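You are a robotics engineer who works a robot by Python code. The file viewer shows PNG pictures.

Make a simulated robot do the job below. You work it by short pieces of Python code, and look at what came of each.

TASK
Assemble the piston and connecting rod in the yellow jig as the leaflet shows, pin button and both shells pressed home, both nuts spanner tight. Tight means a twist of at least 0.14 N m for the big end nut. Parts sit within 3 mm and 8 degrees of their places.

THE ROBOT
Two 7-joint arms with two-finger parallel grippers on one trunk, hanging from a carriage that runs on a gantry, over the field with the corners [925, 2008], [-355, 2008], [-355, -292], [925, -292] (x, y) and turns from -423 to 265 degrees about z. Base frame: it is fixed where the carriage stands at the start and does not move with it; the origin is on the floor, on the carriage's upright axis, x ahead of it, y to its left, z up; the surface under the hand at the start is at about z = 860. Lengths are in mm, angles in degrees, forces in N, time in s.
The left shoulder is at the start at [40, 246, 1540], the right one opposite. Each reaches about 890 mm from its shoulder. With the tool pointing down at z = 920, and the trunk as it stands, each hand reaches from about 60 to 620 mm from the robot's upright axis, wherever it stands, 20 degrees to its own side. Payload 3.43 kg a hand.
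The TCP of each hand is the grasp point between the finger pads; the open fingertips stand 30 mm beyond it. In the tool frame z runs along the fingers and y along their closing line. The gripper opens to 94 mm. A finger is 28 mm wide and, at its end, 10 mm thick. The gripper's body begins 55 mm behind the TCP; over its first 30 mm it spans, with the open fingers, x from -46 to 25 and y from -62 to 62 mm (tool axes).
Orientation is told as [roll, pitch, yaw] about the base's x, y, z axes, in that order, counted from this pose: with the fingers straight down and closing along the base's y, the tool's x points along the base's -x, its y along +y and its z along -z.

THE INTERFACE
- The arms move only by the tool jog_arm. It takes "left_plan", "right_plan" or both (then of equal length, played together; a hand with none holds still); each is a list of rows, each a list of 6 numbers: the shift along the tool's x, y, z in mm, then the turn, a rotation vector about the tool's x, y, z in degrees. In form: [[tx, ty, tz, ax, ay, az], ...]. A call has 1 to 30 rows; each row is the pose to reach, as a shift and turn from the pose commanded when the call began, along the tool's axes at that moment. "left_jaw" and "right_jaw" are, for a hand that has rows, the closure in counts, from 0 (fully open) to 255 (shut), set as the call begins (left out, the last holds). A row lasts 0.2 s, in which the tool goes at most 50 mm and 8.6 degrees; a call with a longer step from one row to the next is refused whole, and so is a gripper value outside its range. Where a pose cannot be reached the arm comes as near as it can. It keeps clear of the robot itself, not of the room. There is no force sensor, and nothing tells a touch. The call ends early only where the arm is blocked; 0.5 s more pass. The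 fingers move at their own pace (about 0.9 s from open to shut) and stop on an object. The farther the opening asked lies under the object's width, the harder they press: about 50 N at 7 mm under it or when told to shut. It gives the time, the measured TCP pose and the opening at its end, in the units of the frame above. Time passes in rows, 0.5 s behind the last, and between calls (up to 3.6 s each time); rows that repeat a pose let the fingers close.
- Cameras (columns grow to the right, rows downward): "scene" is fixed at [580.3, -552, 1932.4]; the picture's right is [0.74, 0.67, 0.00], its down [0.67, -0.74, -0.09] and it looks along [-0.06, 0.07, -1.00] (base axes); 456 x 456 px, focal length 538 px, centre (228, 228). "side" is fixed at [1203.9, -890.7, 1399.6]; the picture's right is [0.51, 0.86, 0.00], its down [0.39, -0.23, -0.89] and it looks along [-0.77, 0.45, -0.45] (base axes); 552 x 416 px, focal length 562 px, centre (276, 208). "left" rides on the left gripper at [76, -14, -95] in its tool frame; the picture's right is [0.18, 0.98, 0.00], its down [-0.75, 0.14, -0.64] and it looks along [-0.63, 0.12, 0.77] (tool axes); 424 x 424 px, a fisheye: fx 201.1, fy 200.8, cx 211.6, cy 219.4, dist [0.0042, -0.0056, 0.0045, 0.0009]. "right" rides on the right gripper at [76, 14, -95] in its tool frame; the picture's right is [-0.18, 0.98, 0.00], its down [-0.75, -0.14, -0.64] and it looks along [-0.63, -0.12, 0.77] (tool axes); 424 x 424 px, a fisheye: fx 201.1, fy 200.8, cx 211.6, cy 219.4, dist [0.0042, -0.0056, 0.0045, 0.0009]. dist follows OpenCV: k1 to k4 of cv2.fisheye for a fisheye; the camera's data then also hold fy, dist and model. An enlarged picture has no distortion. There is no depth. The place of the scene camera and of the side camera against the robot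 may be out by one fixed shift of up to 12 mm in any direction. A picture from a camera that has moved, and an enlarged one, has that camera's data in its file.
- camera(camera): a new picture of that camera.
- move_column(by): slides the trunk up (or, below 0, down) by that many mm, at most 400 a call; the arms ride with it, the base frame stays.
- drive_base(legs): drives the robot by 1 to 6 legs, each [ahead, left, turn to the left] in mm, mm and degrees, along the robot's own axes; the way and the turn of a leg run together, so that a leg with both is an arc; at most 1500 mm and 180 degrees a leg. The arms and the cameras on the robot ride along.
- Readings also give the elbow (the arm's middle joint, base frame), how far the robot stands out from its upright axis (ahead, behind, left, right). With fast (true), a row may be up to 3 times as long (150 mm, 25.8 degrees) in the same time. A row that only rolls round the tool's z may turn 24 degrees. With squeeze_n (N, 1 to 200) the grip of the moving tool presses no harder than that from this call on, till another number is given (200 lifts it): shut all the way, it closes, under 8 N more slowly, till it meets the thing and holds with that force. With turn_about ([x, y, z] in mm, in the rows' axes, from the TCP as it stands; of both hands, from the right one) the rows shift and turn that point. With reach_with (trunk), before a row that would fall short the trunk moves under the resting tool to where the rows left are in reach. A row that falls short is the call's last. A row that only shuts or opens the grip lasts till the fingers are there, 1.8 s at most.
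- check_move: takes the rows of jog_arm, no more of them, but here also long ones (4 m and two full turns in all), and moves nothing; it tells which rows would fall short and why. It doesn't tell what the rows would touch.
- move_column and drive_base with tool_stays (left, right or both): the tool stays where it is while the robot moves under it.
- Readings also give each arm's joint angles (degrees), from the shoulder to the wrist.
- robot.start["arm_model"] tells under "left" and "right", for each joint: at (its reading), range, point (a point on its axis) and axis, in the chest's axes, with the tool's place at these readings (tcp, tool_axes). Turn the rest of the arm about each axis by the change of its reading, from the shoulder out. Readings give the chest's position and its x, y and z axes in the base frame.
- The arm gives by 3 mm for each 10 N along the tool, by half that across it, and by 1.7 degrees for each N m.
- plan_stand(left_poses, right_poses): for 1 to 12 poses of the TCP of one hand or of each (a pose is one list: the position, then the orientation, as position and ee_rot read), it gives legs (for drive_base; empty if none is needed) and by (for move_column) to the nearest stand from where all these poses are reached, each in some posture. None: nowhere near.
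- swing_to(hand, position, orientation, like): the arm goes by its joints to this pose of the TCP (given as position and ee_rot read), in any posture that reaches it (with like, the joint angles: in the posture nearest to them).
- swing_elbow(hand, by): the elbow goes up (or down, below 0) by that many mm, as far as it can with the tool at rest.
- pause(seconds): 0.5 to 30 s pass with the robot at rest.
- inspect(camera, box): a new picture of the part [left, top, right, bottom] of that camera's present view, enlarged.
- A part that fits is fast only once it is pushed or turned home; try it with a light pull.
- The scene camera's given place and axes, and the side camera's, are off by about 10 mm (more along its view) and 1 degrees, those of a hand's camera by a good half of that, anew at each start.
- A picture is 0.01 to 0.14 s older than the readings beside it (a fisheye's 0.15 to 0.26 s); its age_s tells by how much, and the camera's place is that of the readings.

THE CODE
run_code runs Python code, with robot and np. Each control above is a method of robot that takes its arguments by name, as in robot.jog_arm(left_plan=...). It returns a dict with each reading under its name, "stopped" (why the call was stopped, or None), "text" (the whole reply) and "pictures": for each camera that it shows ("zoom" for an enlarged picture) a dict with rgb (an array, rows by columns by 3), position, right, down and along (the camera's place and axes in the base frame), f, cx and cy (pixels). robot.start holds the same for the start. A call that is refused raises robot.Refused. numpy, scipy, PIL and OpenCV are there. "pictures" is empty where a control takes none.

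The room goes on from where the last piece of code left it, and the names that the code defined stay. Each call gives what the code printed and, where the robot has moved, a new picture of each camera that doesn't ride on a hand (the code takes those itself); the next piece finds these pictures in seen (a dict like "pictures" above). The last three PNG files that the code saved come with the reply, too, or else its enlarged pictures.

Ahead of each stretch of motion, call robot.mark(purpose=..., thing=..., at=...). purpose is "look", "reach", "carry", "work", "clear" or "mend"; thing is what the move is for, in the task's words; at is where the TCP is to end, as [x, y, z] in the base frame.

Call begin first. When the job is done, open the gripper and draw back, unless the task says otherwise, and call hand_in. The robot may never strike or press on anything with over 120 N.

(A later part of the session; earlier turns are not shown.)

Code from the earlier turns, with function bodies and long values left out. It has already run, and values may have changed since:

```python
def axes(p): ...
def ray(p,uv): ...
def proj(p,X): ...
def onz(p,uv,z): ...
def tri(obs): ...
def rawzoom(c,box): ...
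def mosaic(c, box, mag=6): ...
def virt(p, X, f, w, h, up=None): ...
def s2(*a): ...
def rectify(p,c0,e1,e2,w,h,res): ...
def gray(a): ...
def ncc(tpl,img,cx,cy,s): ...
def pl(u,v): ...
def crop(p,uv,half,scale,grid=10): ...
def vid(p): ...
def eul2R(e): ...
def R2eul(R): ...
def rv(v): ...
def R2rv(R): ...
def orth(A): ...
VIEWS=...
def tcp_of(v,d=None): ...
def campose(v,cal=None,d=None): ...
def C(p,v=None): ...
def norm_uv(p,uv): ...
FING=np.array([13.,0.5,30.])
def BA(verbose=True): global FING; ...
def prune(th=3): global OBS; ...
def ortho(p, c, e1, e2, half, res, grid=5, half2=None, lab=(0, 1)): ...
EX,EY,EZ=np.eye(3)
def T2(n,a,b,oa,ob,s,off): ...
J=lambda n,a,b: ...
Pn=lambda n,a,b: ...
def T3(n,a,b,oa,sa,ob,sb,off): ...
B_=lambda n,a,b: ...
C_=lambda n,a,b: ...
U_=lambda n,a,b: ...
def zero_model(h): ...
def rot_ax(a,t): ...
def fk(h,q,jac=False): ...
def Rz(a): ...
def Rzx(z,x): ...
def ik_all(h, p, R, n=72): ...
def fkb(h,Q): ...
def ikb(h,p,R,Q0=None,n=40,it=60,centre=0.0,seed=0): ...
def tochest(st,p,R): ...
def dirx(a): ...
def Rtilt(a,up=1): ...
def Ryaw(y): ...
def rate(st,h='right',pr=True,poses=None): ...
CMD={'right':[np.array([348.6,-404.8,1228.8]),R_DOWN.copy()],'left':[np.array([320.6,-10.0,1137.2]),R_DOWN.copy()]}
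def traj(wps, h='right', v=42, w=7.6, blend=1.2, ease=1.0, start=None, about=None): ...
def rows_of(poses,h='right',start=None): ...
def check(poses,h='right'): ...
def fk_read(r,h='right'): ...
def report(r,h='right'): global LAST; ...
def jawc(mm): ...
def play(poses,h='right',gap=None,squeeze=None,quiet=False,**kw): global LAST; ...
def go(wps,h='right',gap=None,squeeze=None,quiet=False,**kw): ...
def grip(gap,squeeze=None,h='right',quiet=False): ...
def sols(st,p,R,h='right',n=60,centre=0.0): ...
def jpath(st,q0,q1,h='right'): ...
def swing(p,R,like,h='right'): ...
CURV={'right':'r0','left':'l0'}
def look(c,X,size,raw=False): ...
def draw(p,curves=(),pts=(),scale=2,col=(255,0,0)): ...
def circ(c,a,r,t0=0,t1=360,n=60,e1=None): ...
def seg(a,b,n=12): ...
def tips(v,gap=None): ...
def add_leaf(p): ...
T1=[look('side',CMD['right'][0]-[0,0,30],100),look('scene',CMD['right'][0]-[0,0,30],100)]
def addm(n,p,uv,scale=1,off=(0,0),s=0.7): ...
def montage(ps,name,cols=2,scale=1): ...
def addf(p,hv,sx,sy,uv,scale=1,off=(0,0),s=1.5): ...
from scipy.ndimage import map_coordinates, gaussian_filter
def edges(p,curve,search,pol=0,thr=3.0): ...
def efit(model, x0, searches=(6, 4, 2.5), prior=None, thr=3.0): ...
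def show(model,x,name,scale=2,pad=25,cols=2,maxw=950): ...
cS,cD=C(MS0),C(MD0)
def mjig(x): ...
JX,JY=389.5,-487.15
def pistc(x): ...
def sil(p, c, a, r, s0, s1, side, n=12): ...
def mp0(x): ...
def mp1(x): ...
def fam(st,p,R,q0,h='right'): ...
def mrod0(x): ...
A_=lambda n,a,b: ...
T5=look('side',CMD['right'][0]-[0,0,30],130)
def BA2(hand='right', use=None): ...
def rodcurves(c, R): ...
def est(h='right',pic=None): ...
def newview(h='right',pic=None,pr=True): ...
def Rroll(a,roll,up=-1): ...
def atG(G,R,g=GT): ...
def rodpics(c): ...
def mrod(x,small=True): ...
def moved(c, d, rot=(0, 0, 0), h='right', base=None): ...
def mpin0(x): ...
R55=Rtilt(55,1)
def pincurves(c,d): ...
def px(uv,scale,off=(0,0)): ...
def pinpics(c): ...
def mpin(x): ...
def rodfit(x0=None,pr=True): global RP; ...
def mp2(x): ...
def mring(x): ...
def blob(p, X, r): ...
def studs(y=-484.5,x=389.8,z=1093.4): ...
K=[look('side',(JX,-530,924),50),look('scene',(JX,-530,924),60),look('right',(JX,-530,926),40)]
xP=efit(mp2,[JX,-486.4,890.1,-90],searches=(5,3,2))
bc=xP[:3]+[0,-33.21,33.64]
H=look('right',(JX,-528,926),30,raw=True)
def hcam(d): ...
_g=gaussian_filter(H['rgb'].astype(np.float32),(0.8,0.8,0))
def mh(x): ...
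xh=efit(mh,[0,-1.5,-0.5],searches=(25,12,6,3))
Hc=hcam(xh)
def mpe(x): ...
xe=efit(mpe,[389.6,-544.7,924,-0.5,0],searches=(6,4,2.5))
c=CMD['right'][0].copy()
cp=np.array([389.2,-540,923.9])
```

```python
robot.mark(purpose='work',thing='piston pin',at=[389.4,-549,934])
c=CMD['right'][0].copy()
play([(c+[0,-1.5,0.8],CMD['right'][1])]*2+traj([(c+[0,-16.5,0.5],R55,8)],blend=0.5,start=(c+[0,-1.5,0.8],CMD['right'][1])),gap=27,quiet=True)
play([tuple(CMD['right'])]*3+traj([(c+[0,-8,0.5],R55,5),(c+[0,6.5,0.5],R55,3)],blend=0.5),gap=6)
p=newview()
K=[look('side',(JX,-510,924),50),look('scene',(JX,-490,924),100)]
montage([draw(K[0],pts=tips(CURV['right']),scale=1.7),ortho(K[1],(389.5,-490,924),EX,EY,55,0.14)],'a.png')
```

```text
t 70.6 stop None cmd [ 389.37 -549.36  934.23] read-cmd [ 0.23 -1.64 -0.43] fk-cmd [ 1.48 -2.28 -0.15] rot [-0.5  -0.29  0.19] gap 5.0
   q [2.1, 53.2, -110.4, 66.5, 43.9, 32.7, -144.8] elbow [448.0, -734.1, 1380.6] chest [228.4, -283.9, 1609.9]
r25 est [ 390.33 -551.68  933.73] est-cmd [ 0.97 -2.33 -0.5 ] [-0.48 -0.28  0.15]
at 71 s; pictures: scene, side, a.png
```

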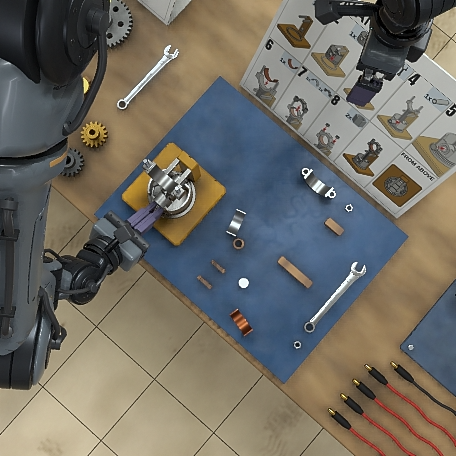

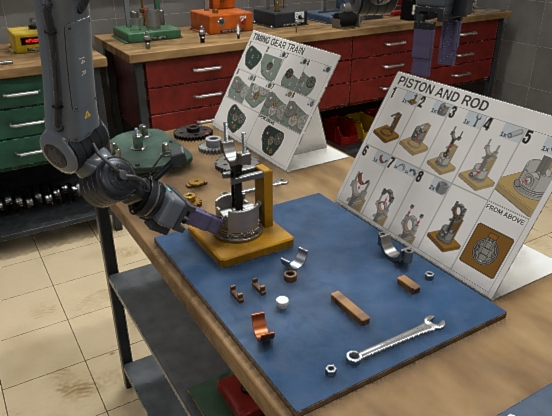

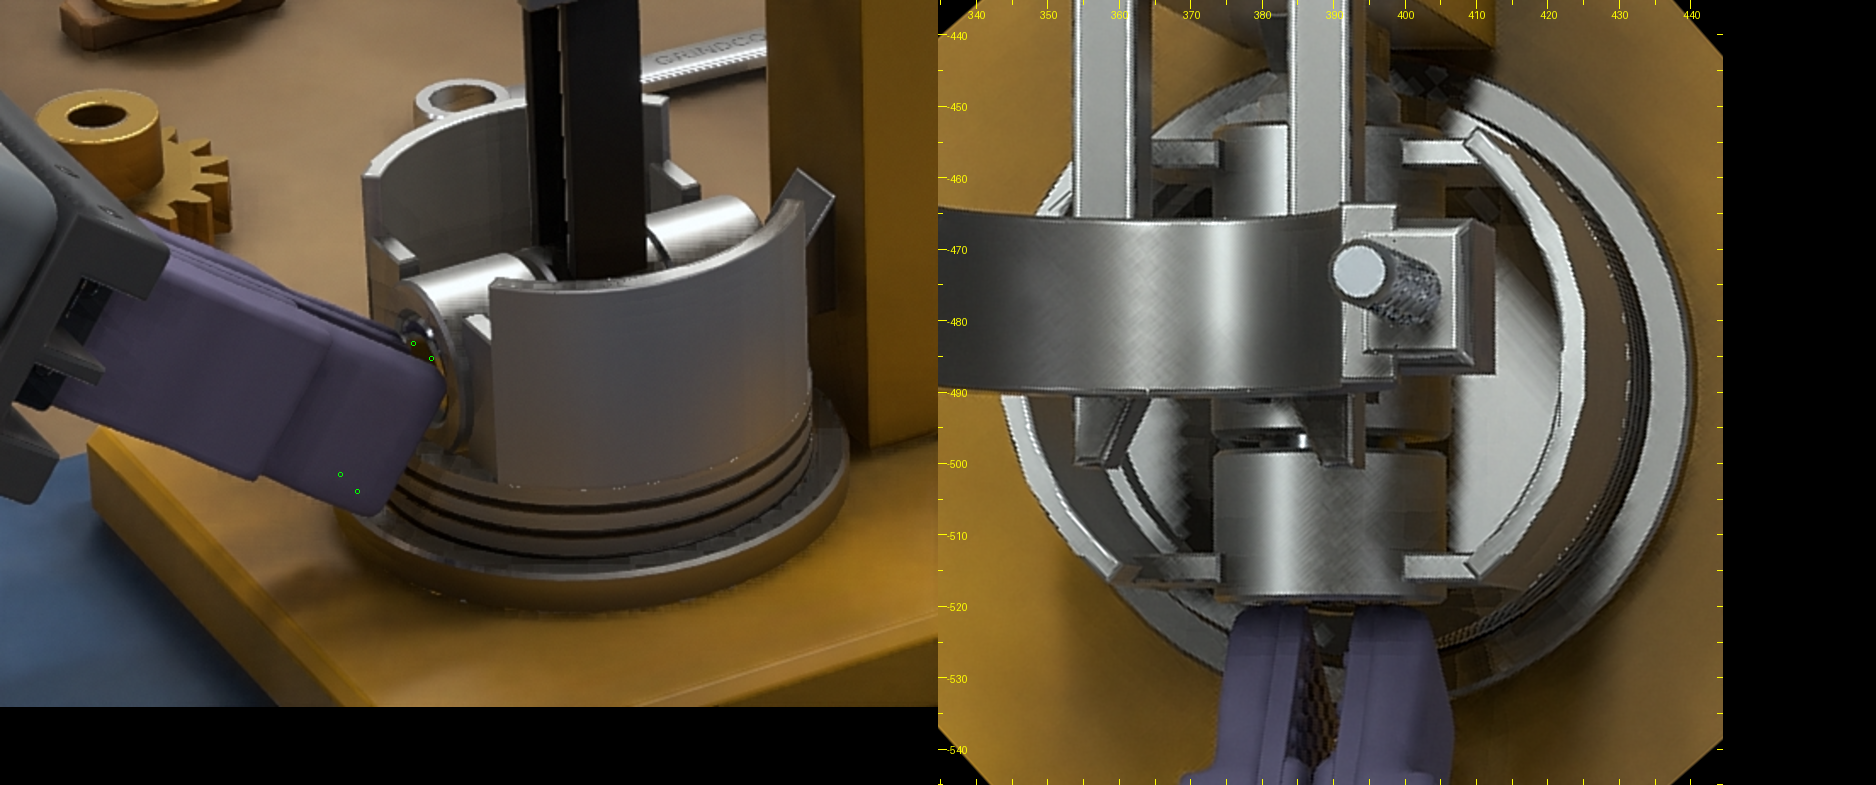

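```python
bS,bD=look('scene',(608,-523,880),40),look('side',(608,-523,880),40)
def mbut(x):
    cx,cy,zt,r,zb,rs,z0=x;c=np.array([cx,cy,0.])
    return [(bS,circ(c+EZ*(zt-.7),EZ,r)),(bD,circ(c+EZ*zt,EZ,r-.7,80,220)),(bD,sil(bD,c,EZ,r,zb+1,zt-1.5,1,6)),(bD,sil(bD,c,EZ,r,zb+1,zt-1.5,-1,6)),(bD,circ(c+EZ*zb,EZ,r,-110,50)),(bD,circ(c+EZ*z0,EZ,rs,-100,40))]
xb=efit(mbut,[608.2,-523.3,884.3,9.7,877.5,6,870.5],searches=(4,3,2));show(mbut,xb,'a.png',maxw=600)
ortho(bD,[608.2,-523.3,880],[.525,.851,0],EZ,16,0.04,grid=2).save('b.png')
def mb2(x): return [(Hc,circ(xe[:3],EY,x[0]))]
efit(mb2,[6.9],searches=(5,3))
```

```text
fit [ 608.35 -523.13  884.99    9.69  878.68    5.31  870.51] sd [0.05 0.04 0.08 0.04 0.08 0.18 0.19] n 228 med 0.10
fit [7.15] sd [0.03] n 51 med 0.40
at 71 s; pictures: a.png, b.png
```

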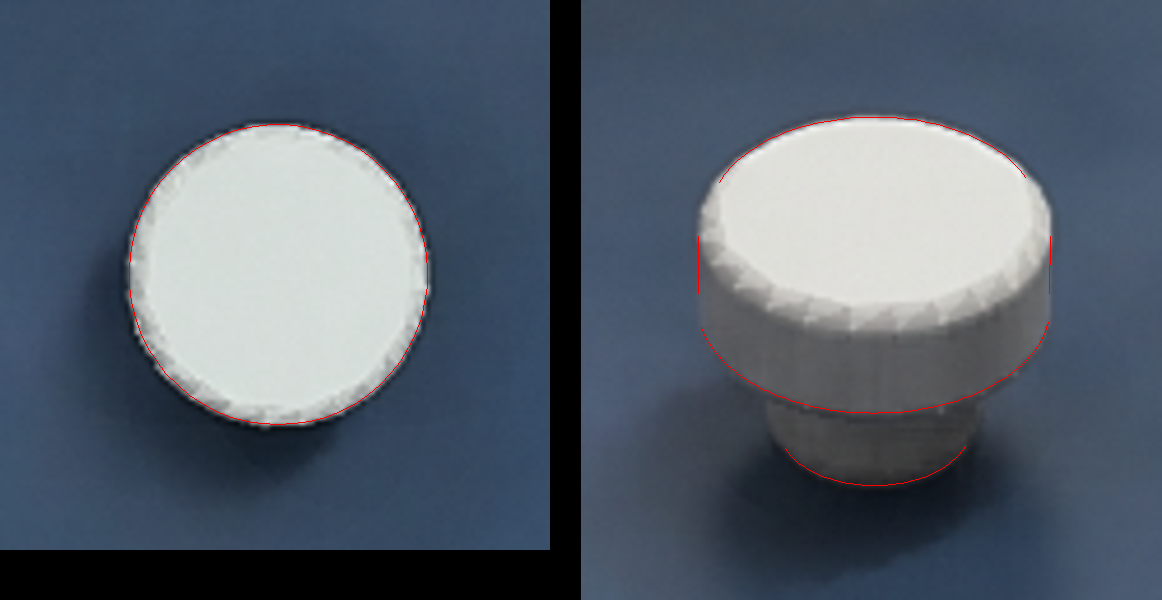

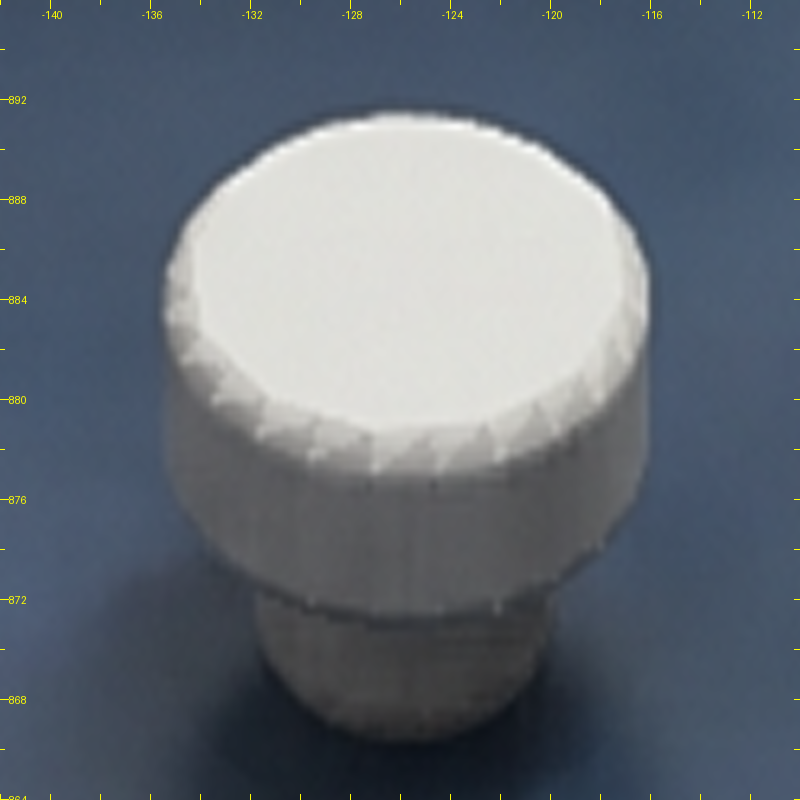

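```python
R35=Rtilt(35,1);z35=R35[:,2]
pb=np.array([608.35,-524.6,879.3])-R35@[-13.5,0,30]
robot.mark(purpose='reach',thing='pin button',at=[float(x) for x in pb])
c=CMD['right'][0].copy()
tr=traj([(c+[0,-30,8],R55,18),((470,-590,975),Rtilt(48,1)),(pb-55*z35+[-15,0,0],R35),(pb-12*z35,R35,20)])
check(tr);play(tr,gap=32)
p=newview()
def butcurves(c,d):
    # c: centre of the stem's tip, d: direction of the stem
    c=np.array(c,float);d=np.array(d,float);return [circ(c,d,5.3),circ(c-d*8,d,9.7),circ(c-d*14,d,9.7)]
bc_=butcurves((608.35,-523.15,870),-EZ)
K=[look('right',(608,-523,885),50),look('side',(608,-523,890),50),look('scene',(608,-523,890),50)]
montage([draw(k,bc_,tips(CURV['right']),scale=1.7) for k in K],'a.png')
```

```text
every row is in reach
t 73.3 stop None cmd [ 608.35 -537.63  921.45] read-cmd [0.35 1.73 0.35] fk-cmd [-0.64  0.78 -0.07] rot [ 0.2  -0.08  0.04] gap 32.3
   q [32.5, 57.1, -113.9, 70.2, 9.3, 20.2, -141.5] elbow [550.3, -712.3, 1426.9] chest [227.8, -283.3, 1610.0]
r26 est [ 608.14 -536.48  921.88] est-cmd [-0.21  1.15  0.43] [ 0.13 -0.07 -0.01]
at 73 s; pictures: scene, side, a.png
```

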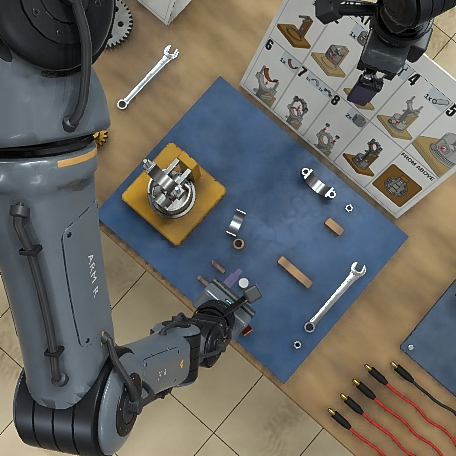

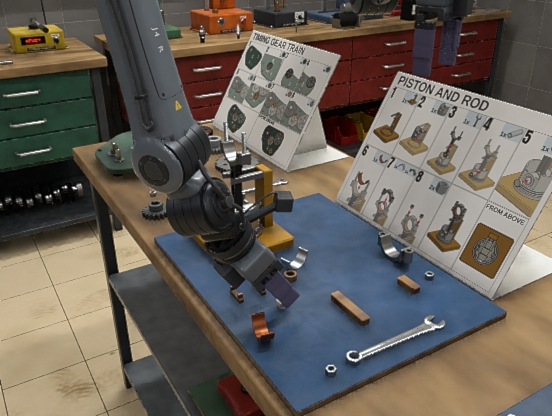

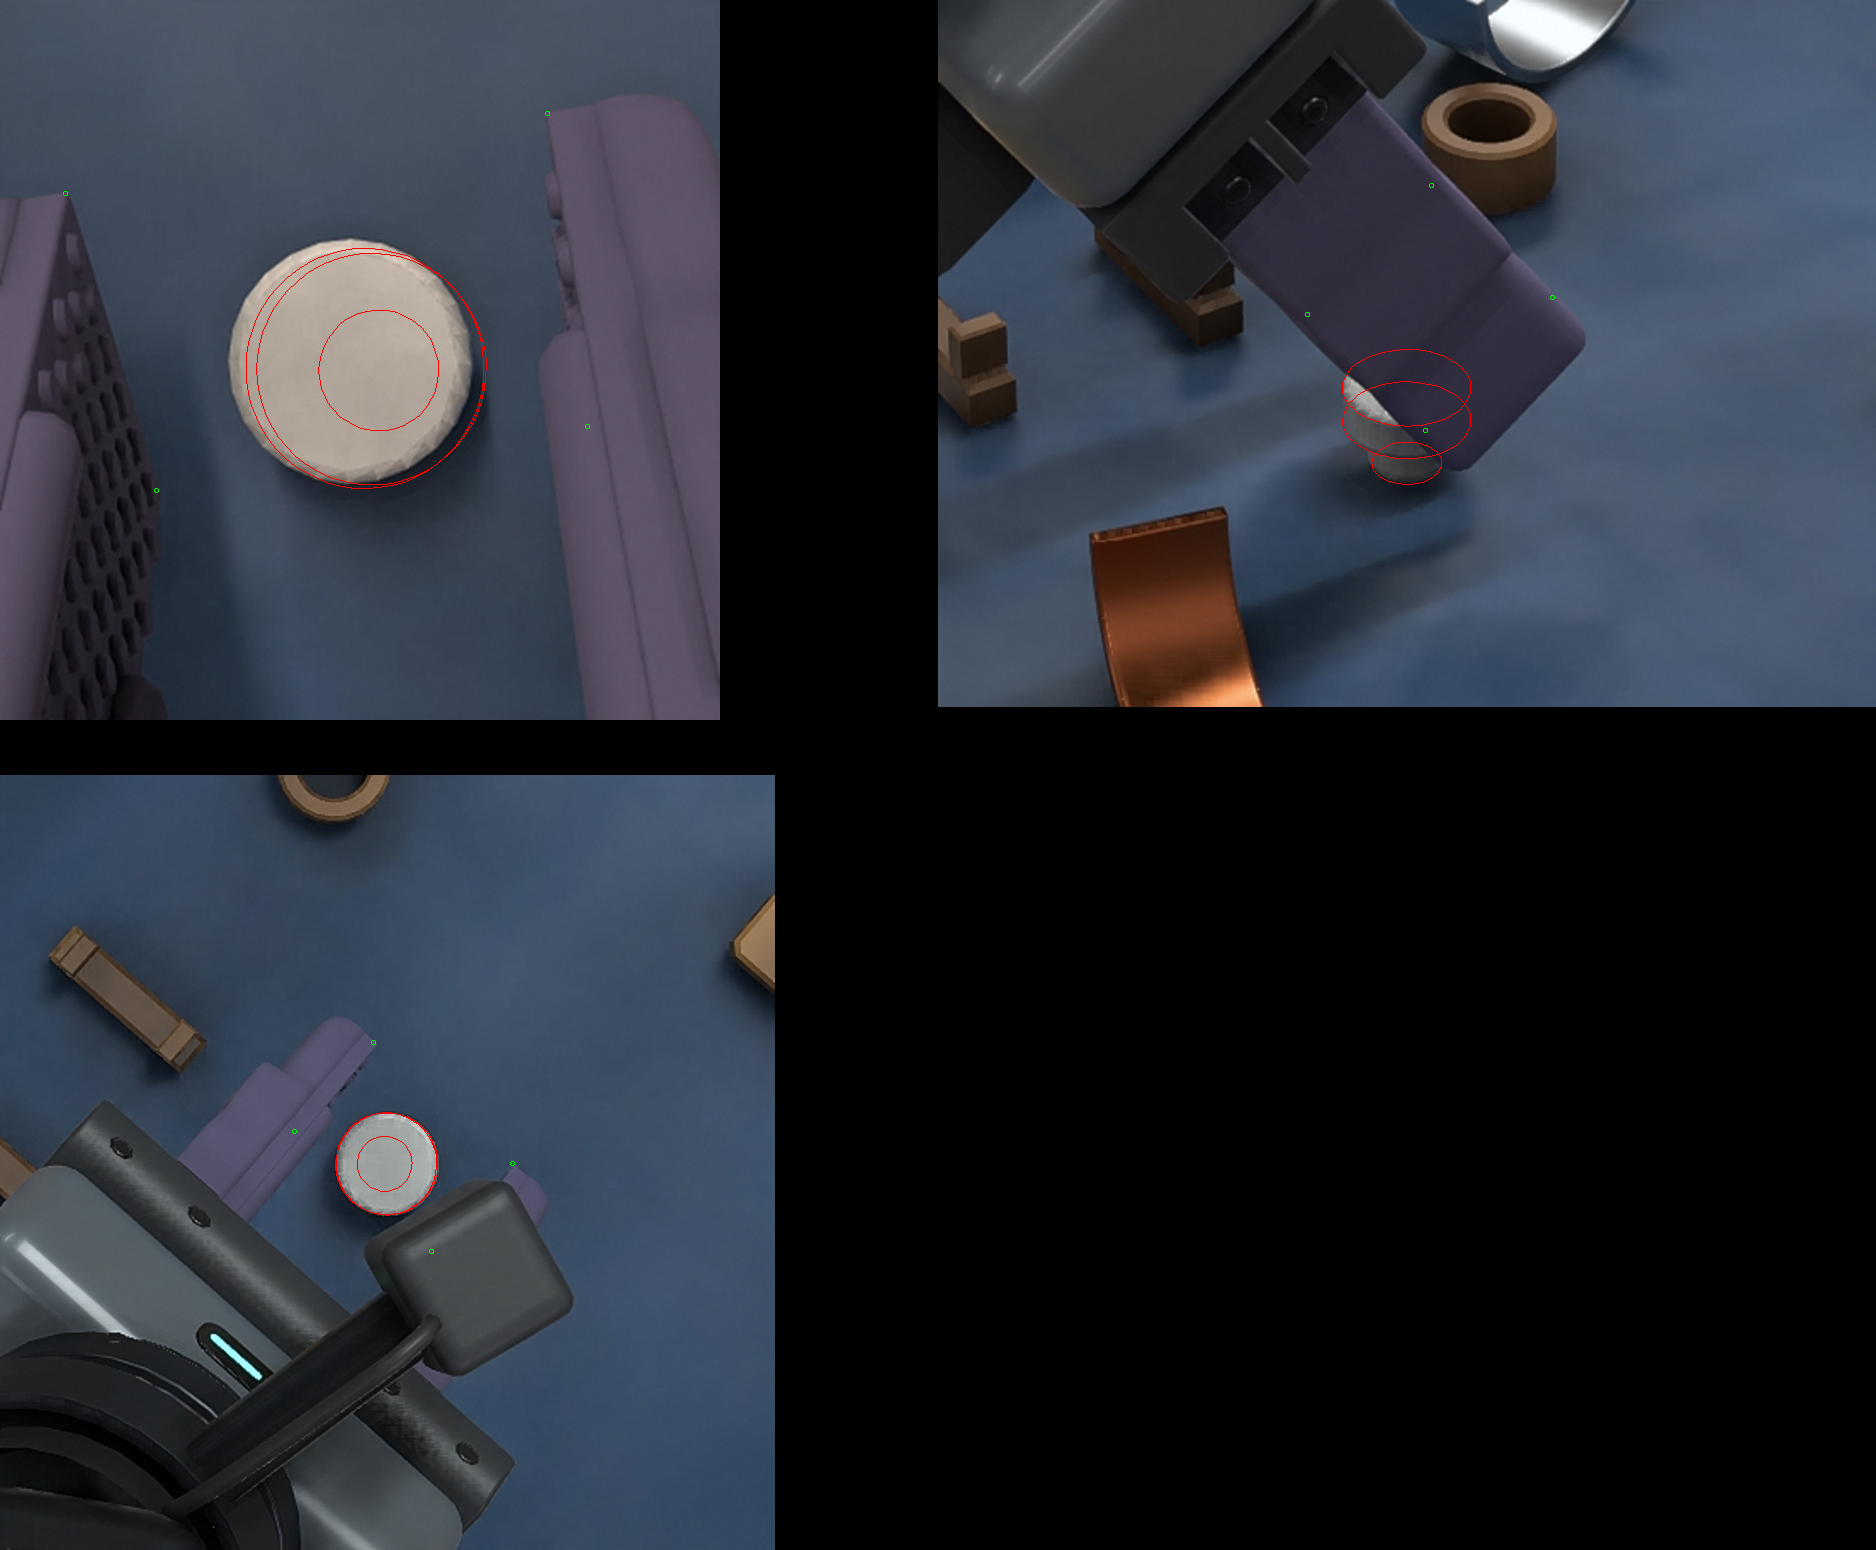

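```python
def handfit(pics,curves,x0=(0,0,0),searches=(14,8,4,2.5),prior=(3,3,3)):
    # shift of the hand (translation only) that makes known curves match in hand-camera pictures
    if isinstance(pics,dict): pics=[pics]
    for p in pics: p['_g']=gaussian_filter(p['rgb'].astype(np.float32),(0.8,0.8,0))
    def sh(p,d): q=dict(p);q['position']=p['position']+d;return q
    def m(x):
        qs=[sh(p,x) for p in pics];return [(q,c) for q in qs for c in (curves(q) if callable(curves) else curves)]
    x=efit(m,x0,searches,prior);return x,[sh(p,x) for p in pics]
d,qs=handfit(K[0],[circ((608.35,-523.13,883.8),EZ,9.69)],x0=(1,-0.8,0))
tcp=tcp_of(CURV['right'])[0]+d;print('tcp',tcp,'cmd',CMD['right'][0])
tp=np.array(tips(CURV['right']))+d
montage([draw(qs[0],[circ((608.35,-523.13,883.8),EZ,9.69)],tp,scale=1.5),draw(K[2],pts=tp,scale=3).crop((500,350,1136,986))],'a.png')
```

```text
fit [ 0.89 -0.67 -2.78] sd [0.05 0.03 0.35] n 56 med 0.16
tcp [ 609.02 -537.15  919.1 ] cmd [ 608.35 -537.63  921.45]
at 73 s; pictures: a.png
```

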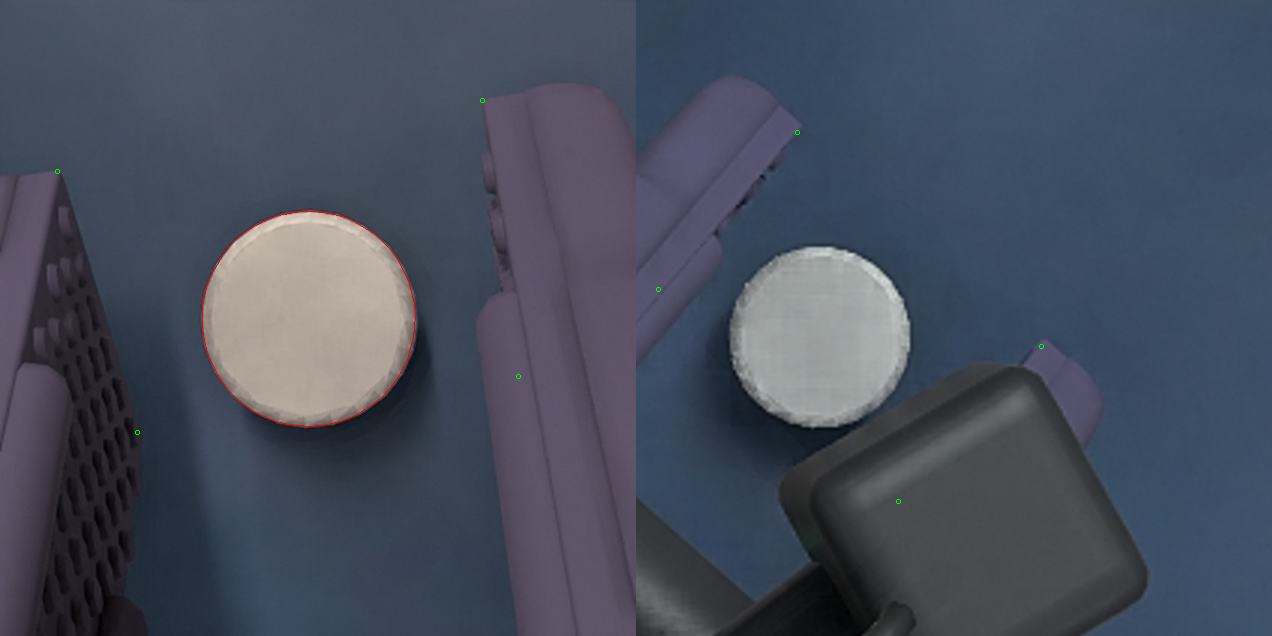

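```python
FP=np.array([13.6,11.0,3.5,30.0]) # backing half width, outer face, corner radius, tip
def fsil(pic,p,R,gap,s,fp=None,which='abt'):
    wb,t,r,zt=FP if fp is None else fp;cpos=R.T@(pic['position']-p);g=gap/2;out=[]
    core=np.array([[sx*(wb-r),s*(g+y),z] for sx in(-1,1) for y in(4+r*.3,t-r) for z in(5,zt-r)])
    pad=np.array([[sx*FING[0],s*(g+y),z] for sx in(-1,1) for y in(FING[1],4) for z in(5,FING[2])])
    def sup(n):
        a=core[(core@n).argmax()]+r*n;b=pad[(pad@n).argmax()];return a if a@n>b@n else b
    ctr=np.array([0,s*(g+6),20.]);v=ctr-cpos
    n=np.cross(v,EZ);n/=np.linalg.norm(n);n*=np.sign(n[0])
    for k,sg in(('a',1),('b',-1)):
        if k in which: q=sup(sg*n);out.append(seg([q[0],q[1],11],[q[0],q[1],24],10)@R.T+p)
    if 't' in which:
        v=ctr+[0,0,9]-cpos;n=np.cross(v,EX);n/=np.linalg.norm(n);n*=np.sign(n[2]);q=sup(n);out.append(seg([-8,q[1],q[2]],[8,q[1],q[2]],12)@R.T+p)
    return [(pic,c) for c in out]
cal_p=[(C(T1[0]),'r1'),(C(T5),'r5'),(cD,'r0')]
def mf(x): return [m for pic,v in cal_p for s in(-1,1) for m in fsil(pic,*tcp_of(v),VIEWS[v]['gap'],s,x)]
FP=efit(mf,FP,searches=(5,3,2),thr=1.5);show(mf,FP,'a.png',cols=2,maxw=800)
Tp,TR=tcp_of(CURV['right'])
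def mh2(x):
    q=dict(K[0]);q['position']=q['position']+x
    o=[(q,circ((608.35,-523.13,883.8),EZ,9.69))]+fsil(K[1],Tp+x,TR,32.3,1 if TR[0,1]>0 else -1)
    return o
d=efit(mh2,[0.9,-0.6,-1.5],searches=(6,4,2.5),thr=1.5);print(Tp+d);show(mh2,d,'b.png',maxw=500)
```

```text
fit [14.26 11.37  2.15 30.22] sd [0.55 0.63 2.   0.5 ] n 128 med 0.33
fit [ 0.94 -0.68 -2.28] sd [0.04 0.03 0.14] n 64 med 0.14
[ 609.08 -537.15  919.59]
at 73 s; pictures: a.png, b.png
```

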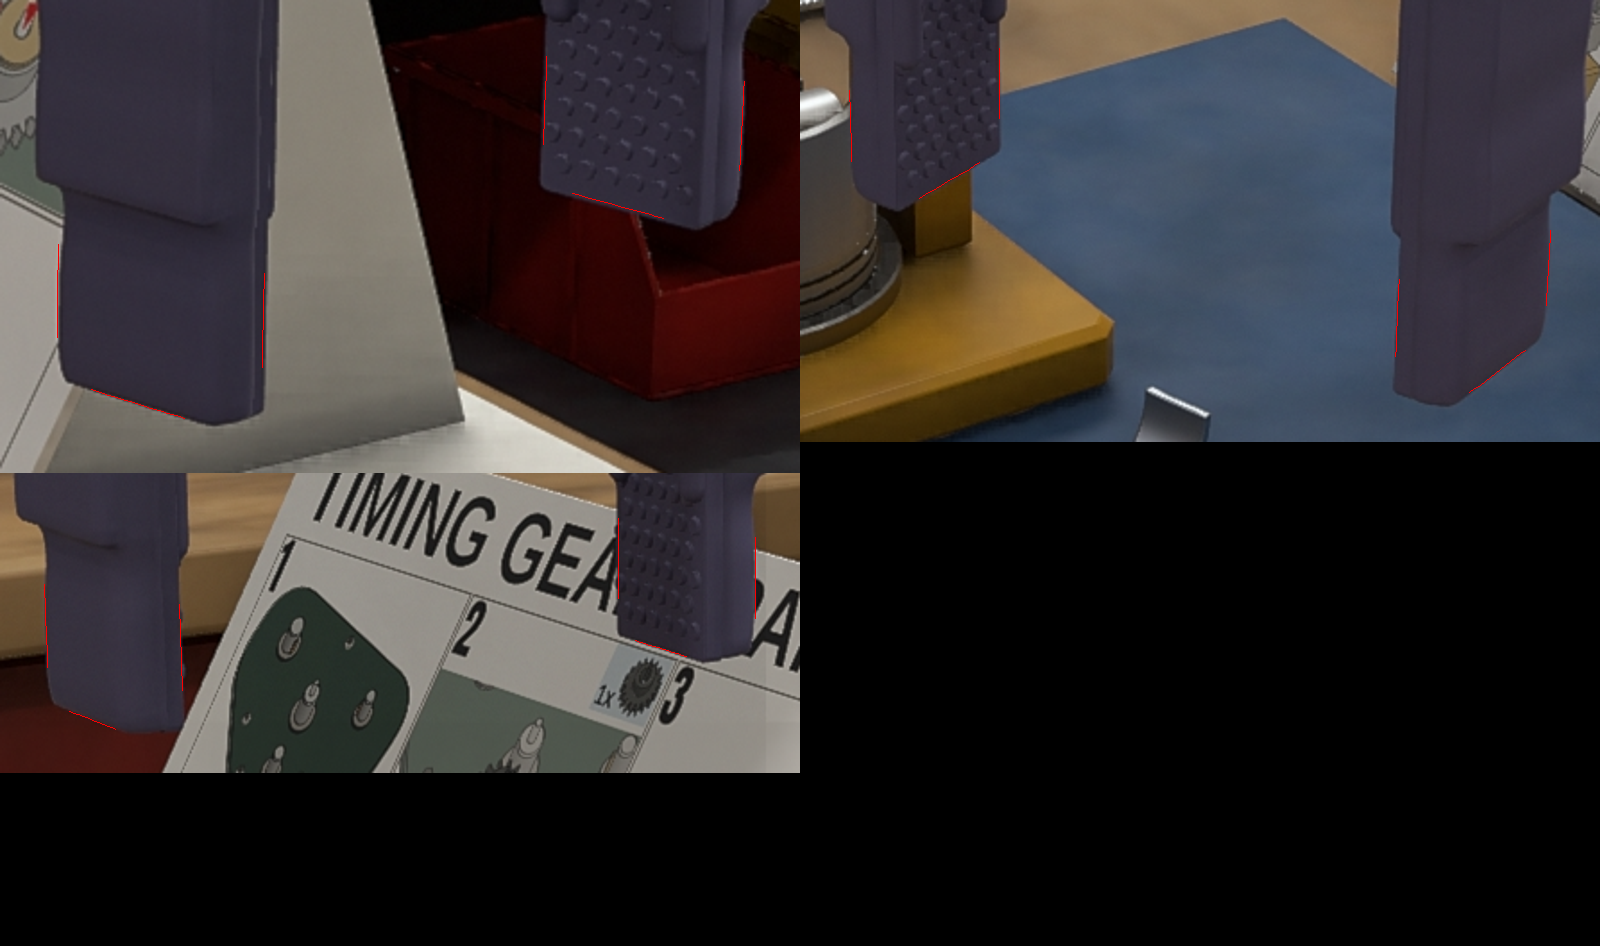

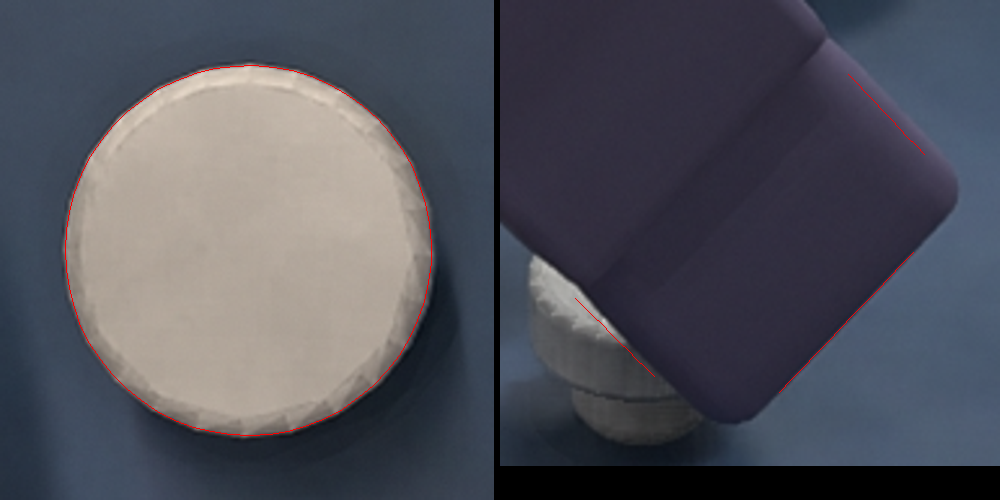

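```python
K2=[look('right',(608,-523,885),50),look('side',(608,-523,890),50),look('scene',(608,-523,890),50)]
print([k['age_s'] for k in K+K2])
d2,qs=handfit(K2[0],[circ((608.35,-523.13,883.8),EZ,9.69)],x0=(1,-0.8,-2))
def mh3(x):
    o=fsil(K2[1],Tp+x,TR,32.3,1 if TR[0,1]>0 else -1)
    for s in(-1,1):
        a=Tp+x+TR@[FING[0],s*(16.15+FING[1]),30];b=Tp+x+TR@[FING[0],s*(16.15+4),30];c_=Tp+x+TR@[FING[0],s*(16.15+FING[1]),24]
        o+=[(K2[2],seg(a+(b-a)*.2,b,6)),(K2[2],seg(a+(c_-a)*.2,c_,6))]
    return o
d=efit(mh3,[0.9,0.1,-1.6],searches=(4,3,2),thr=1.5);print(Tp+d);show(mh3,d,'b.png',maxw=600)
```

```text
[0.179, 0.074, 0.034, 0.179, 0.074, 0.034]
fit [ 0.87 -0.66 -2.86] sd [0.05 0.03 0.37] n 53 med 0.17
fit [ 0.37  0.17 -2.53] sd [0.12 0.1  0.14] n 46 med 0.18
[ 608.5  -536.31  919.34]
at 73 s; pictures: b.png
```

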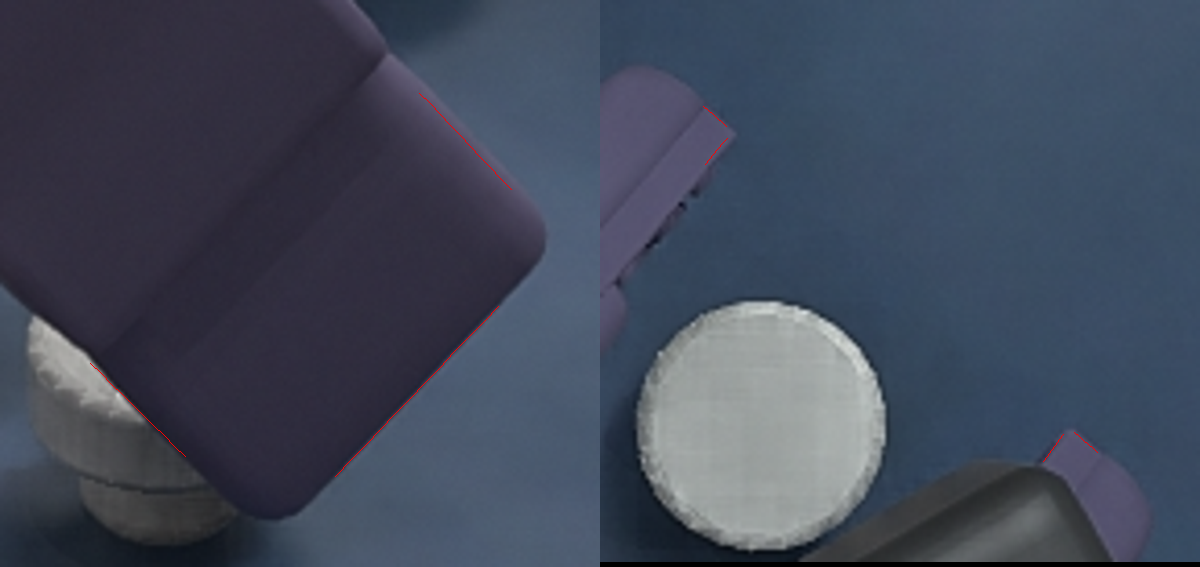

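```python
CMD['right'][0]=np.array([608.6,-536.3,919.7]);print(pb)
tr=traj([(pb+[0,-0.5,0.7],R35,6),(pb,R35,1)],blend=0.6)
play(tr,quiet=True);grip(0,45)
p=newview()
K=[look('right',(608,-523,885),50),look('side',(608,-523,890),50),look('scene',(608,-523,890),50)]
tp=[pb+R35@[sx*FING[0],sy*(9.4+FING[1]),30] for sx in(1,-1) for sy in(1,-1)]
montage([draw(k,bc_,tp,scale=1.2) for k in K],'a.png',cols=3)
```

```text
[ 608.35 -530.75  911.62]
t 75.0 stop None cmd [ 608.35 -530.75  911.62] read-cmd [-1.15 -0.45  2.98] fk-cmd [-1.16 -0.68  2.19] rot [-0.1  -0.08  0.04] gap 17.2
   q [31.8, 55.5, -113.6, 68.5, 9.6, 20.2, -141.1] elbow [546.0, -704.6, 1419.2] chest [227.8, -283.4, 1610.0]
r27 est [ 607.38 -531.59  914.09] est-cmd [-0.97 -0.84  2.47] [-0.04 -0.11 -0.01]
at 75 s; pictures: scene, side, a.png
```

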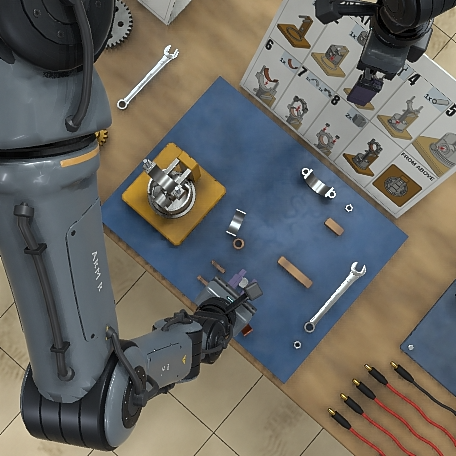

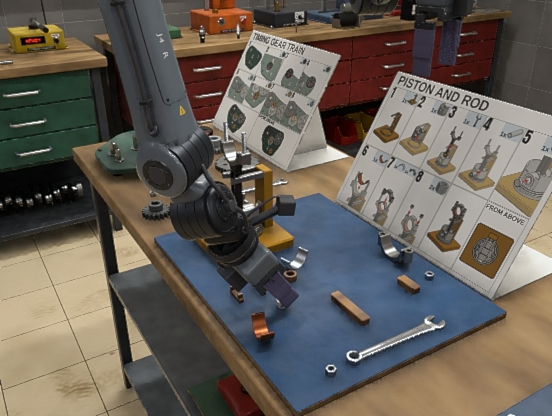

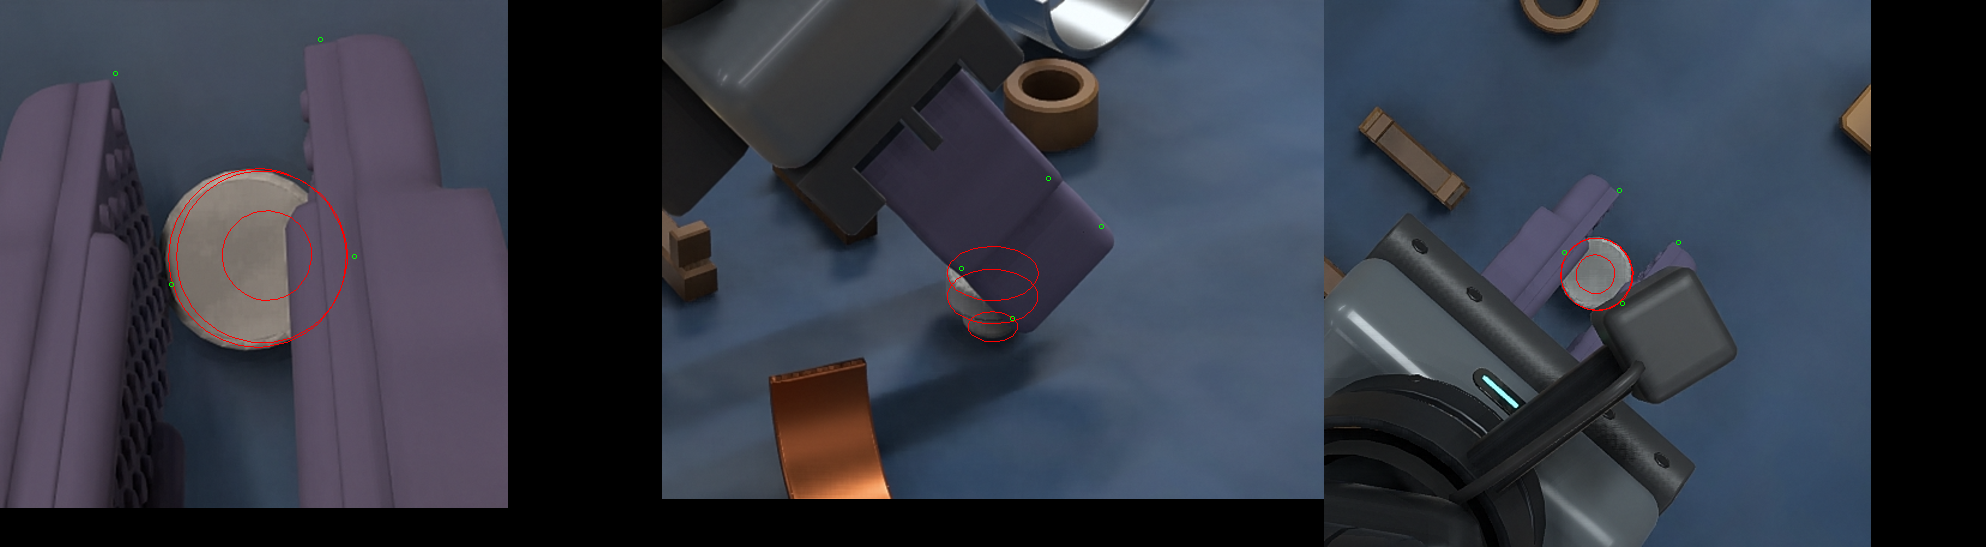

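```python
bt=R35.T@(np.array([608.35,-523.15,870])-pb);print(bt)
robot.mark(purpose='carry',thing='pin button',at=[389.3,-552,929])
wp=[(pb+[0,-3,35],R35,16)]
for G,a,ro in(((570,-540,935),40,45),((510,-550,945),45,95),((450,-555,942),50,140),((398,-552,930),55,180)):
    R=Rroll(a,ro,1);wp.append((atG(G,R,bt),R))
R55d=Rtilt(55,-1)
wp+=[(atG((389.3,-534,924.2),R55d,bt),R55d,12),(atG((389.3,-532,924),R55d,bt),R55d,2)]
tr=traj(wp,w=8.2);print(len(tr));check(tr);play(tr)
p=newview()
K=[look('right',(389.3,-530,924),40),look('side',(389.3,-530,924),50),look('scene',(389.3,-530,924),50)]
bc_=butcurves((389.3,-532,924),EY)
montage([draw(k,bc_,scale=1.7) for k in K],'a.png')
```

```text
[-17.65   0.    38.45]
29
right hand would fall short: row 28, 29 (row 28: joint 3, 7 at its end (1 is at the shoulder); short by 3.0 mm and 147.0 degrees; another posture of the arm reaches the last pose; with reach_with the robot looks for a place from which the rows are in reach)
t 81.3 stop None cmd [ 389.3  -573.62  931.6 ] read-cmd [-0.   -0.18  0.6 ] fk-cmd [ 0.62 -0.55  0.93] rot [-0.3  -0.35  0.11] gap 16.8
   q [-15.8, 55.4, -76.9, 67.0, 19.7, 43.0, 17.4] elbow [401.5, -760.9, 1403.2] chest [227.8, -283.3, 1610.4]
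r28 est [ 388.89 -574.45  932.3 ] est-cmd [-0.41 -0.83  0.7 ] [-0.22 -0.31  0.22]
at 81 s; pictures: scene, side, a.png
```

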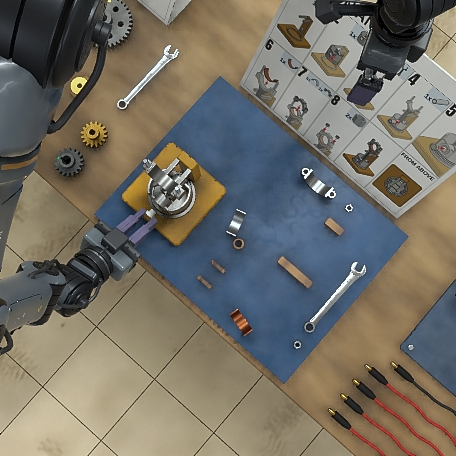

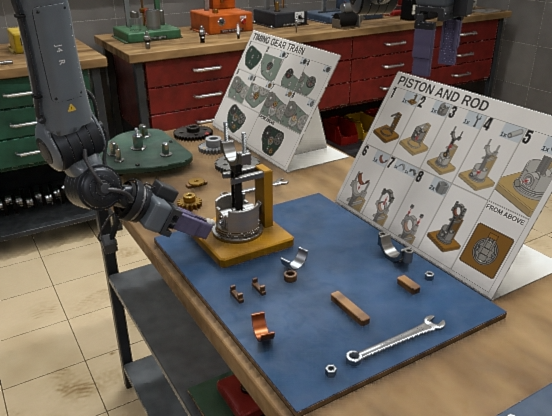

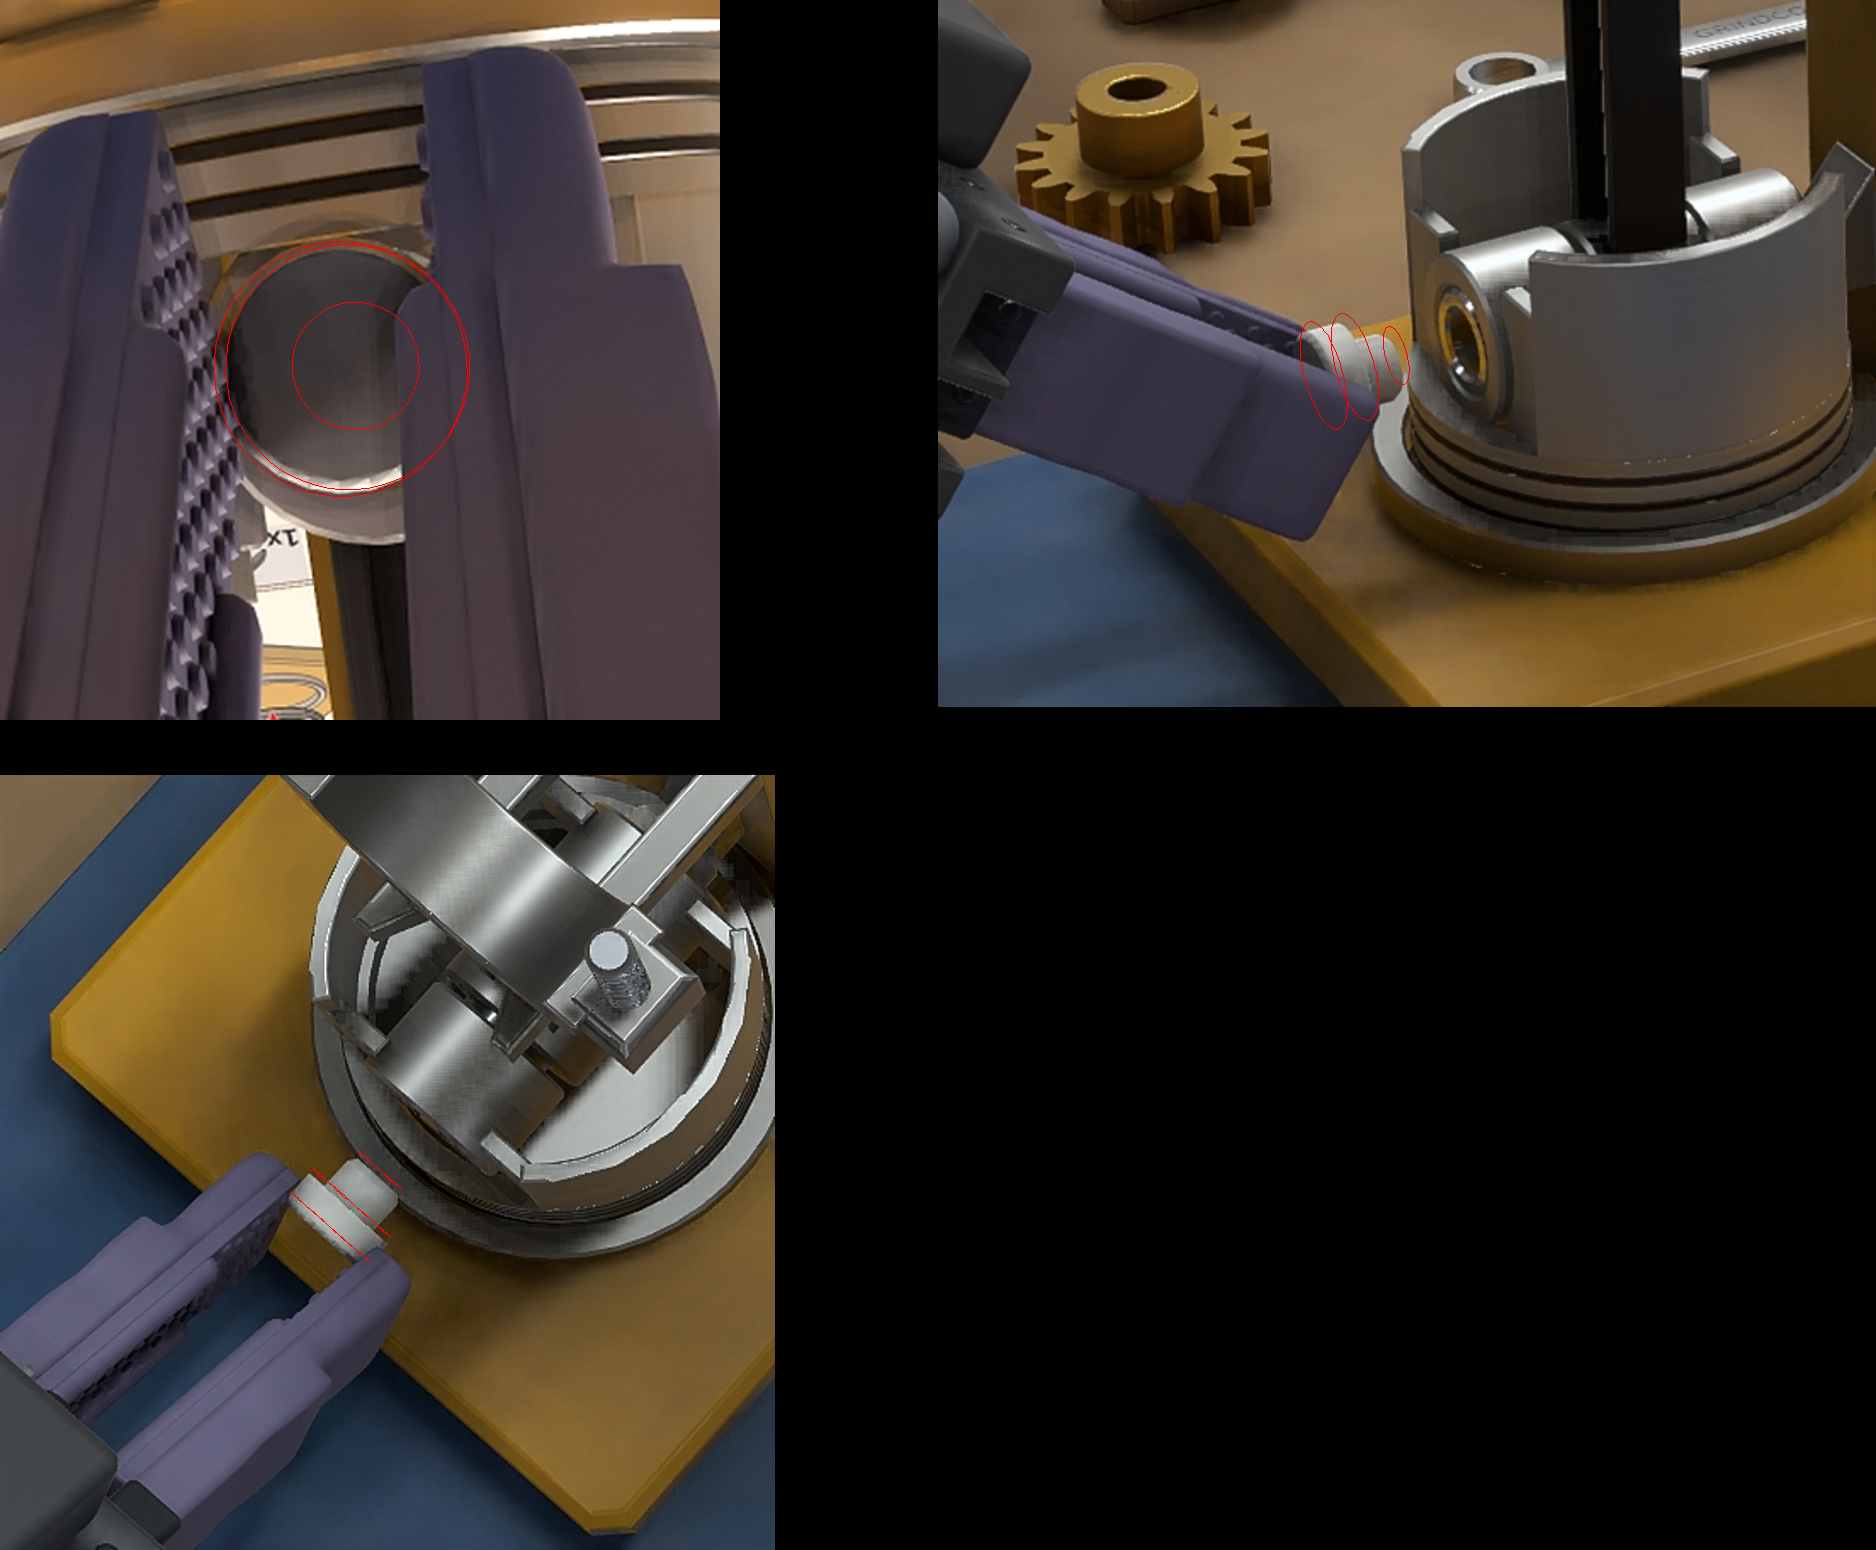

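```python
def rows_of(poses,h='right',start=None):
    p0,R0=start or CMD[h];out=[];prev=np.zeros(3)
    for p,R in poses:
        v=R2rv(R0.T@R);a=np.linalg.norm(v)
        if a>1e-6:
            v=min([v/a*(a+360*k) for k in(-1,0,1)],key=lambda u:np.linalg.norm(u-prev))
        prev=v;out.append([float(x) for x in np.concatenate([R0.T@(p-p0),v])])
    return out
def check(poses,h='right',must=True):
    if len(poses)>30: poses=[poses[i] for i in np.round(np.linspace(0,len(poses)-1,30)).astype(int)]
    r=robot.check_move(**{h+'_plan':rows_of(poses,h)});print(r['text'])
    if must and 'every row' not in r['text']: raise RuntimeError('short')
    return r
montage([crop(K[1],(262,210),62,7),crop(K[2],(200,255),62,7)],'a.png')
def mb(x):
    c=x[:3];d=rv([x[3],0,x[4]])@EY;D_,S_=K[1],K[2]
    return [(S_,sil(S_,c,d,6,-7,-2.5,s,6)) for s in(-1,1)]+[(D_,sil(D_,c,d,6,-5,-2.2,s,6)) for s in(-1,1)]+[(S_,sil(S_,c,d,9.69,-13.3,-8.8,-1,6)),(D_,sil(D_,c,d,9.69,-13.3,-8.8,-1,6)),
      (S_,circ(c-d*8.3,d,9.6,-70,70,e1=EZ)),(S_,circ(c-d*14.5,d,9,-70,70,e1=EZ)),(S_,circ(c-d*.3,d,5.3,-50,50,e1=EZ)),(D_,circ(c-d*8.3,d,9.6,-70,10,e1=EX)),(D_,circ(c-d*.3,d,5.3,-40,60,e1=EX))]
xb=efit(mb,[389.1,-533.2,922,-2,0],searches=(5,3,2),thr=2);show(mb,xb,'b.png',maxw=700)
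def mbore(x): return [(K[1],circ([389.35,x[0],x[1]],EY,7.15)),(K[1],circ([389.35,x[0],x[1]],EY,9.3))]
efit(mbore,[-519.5,923.4],searches=(3,2))
Q=[None,look('side',(JX,JY,925),100),look('scene',(JX,JY,925),100)]
xP=efit(mp2,[JX,-486.2,890.1,-90],searches=(5,3,2))
```

```text
fit [ 389.29 -532.96  922.49   -0.59   -0.23] sd [0.1  0.05 0.11 0.48 0.3 ] n 263 med 0.14
fit [-519.25  922.84] sd [0.04 0.09] n 99 med 0.14
fit [ 389.23 -486.16  889.87  -89.79] sd [0.06 0.07 0.06 0.21] n 203 med 0.32
at 81 s; pictures: a.png, b.png
```

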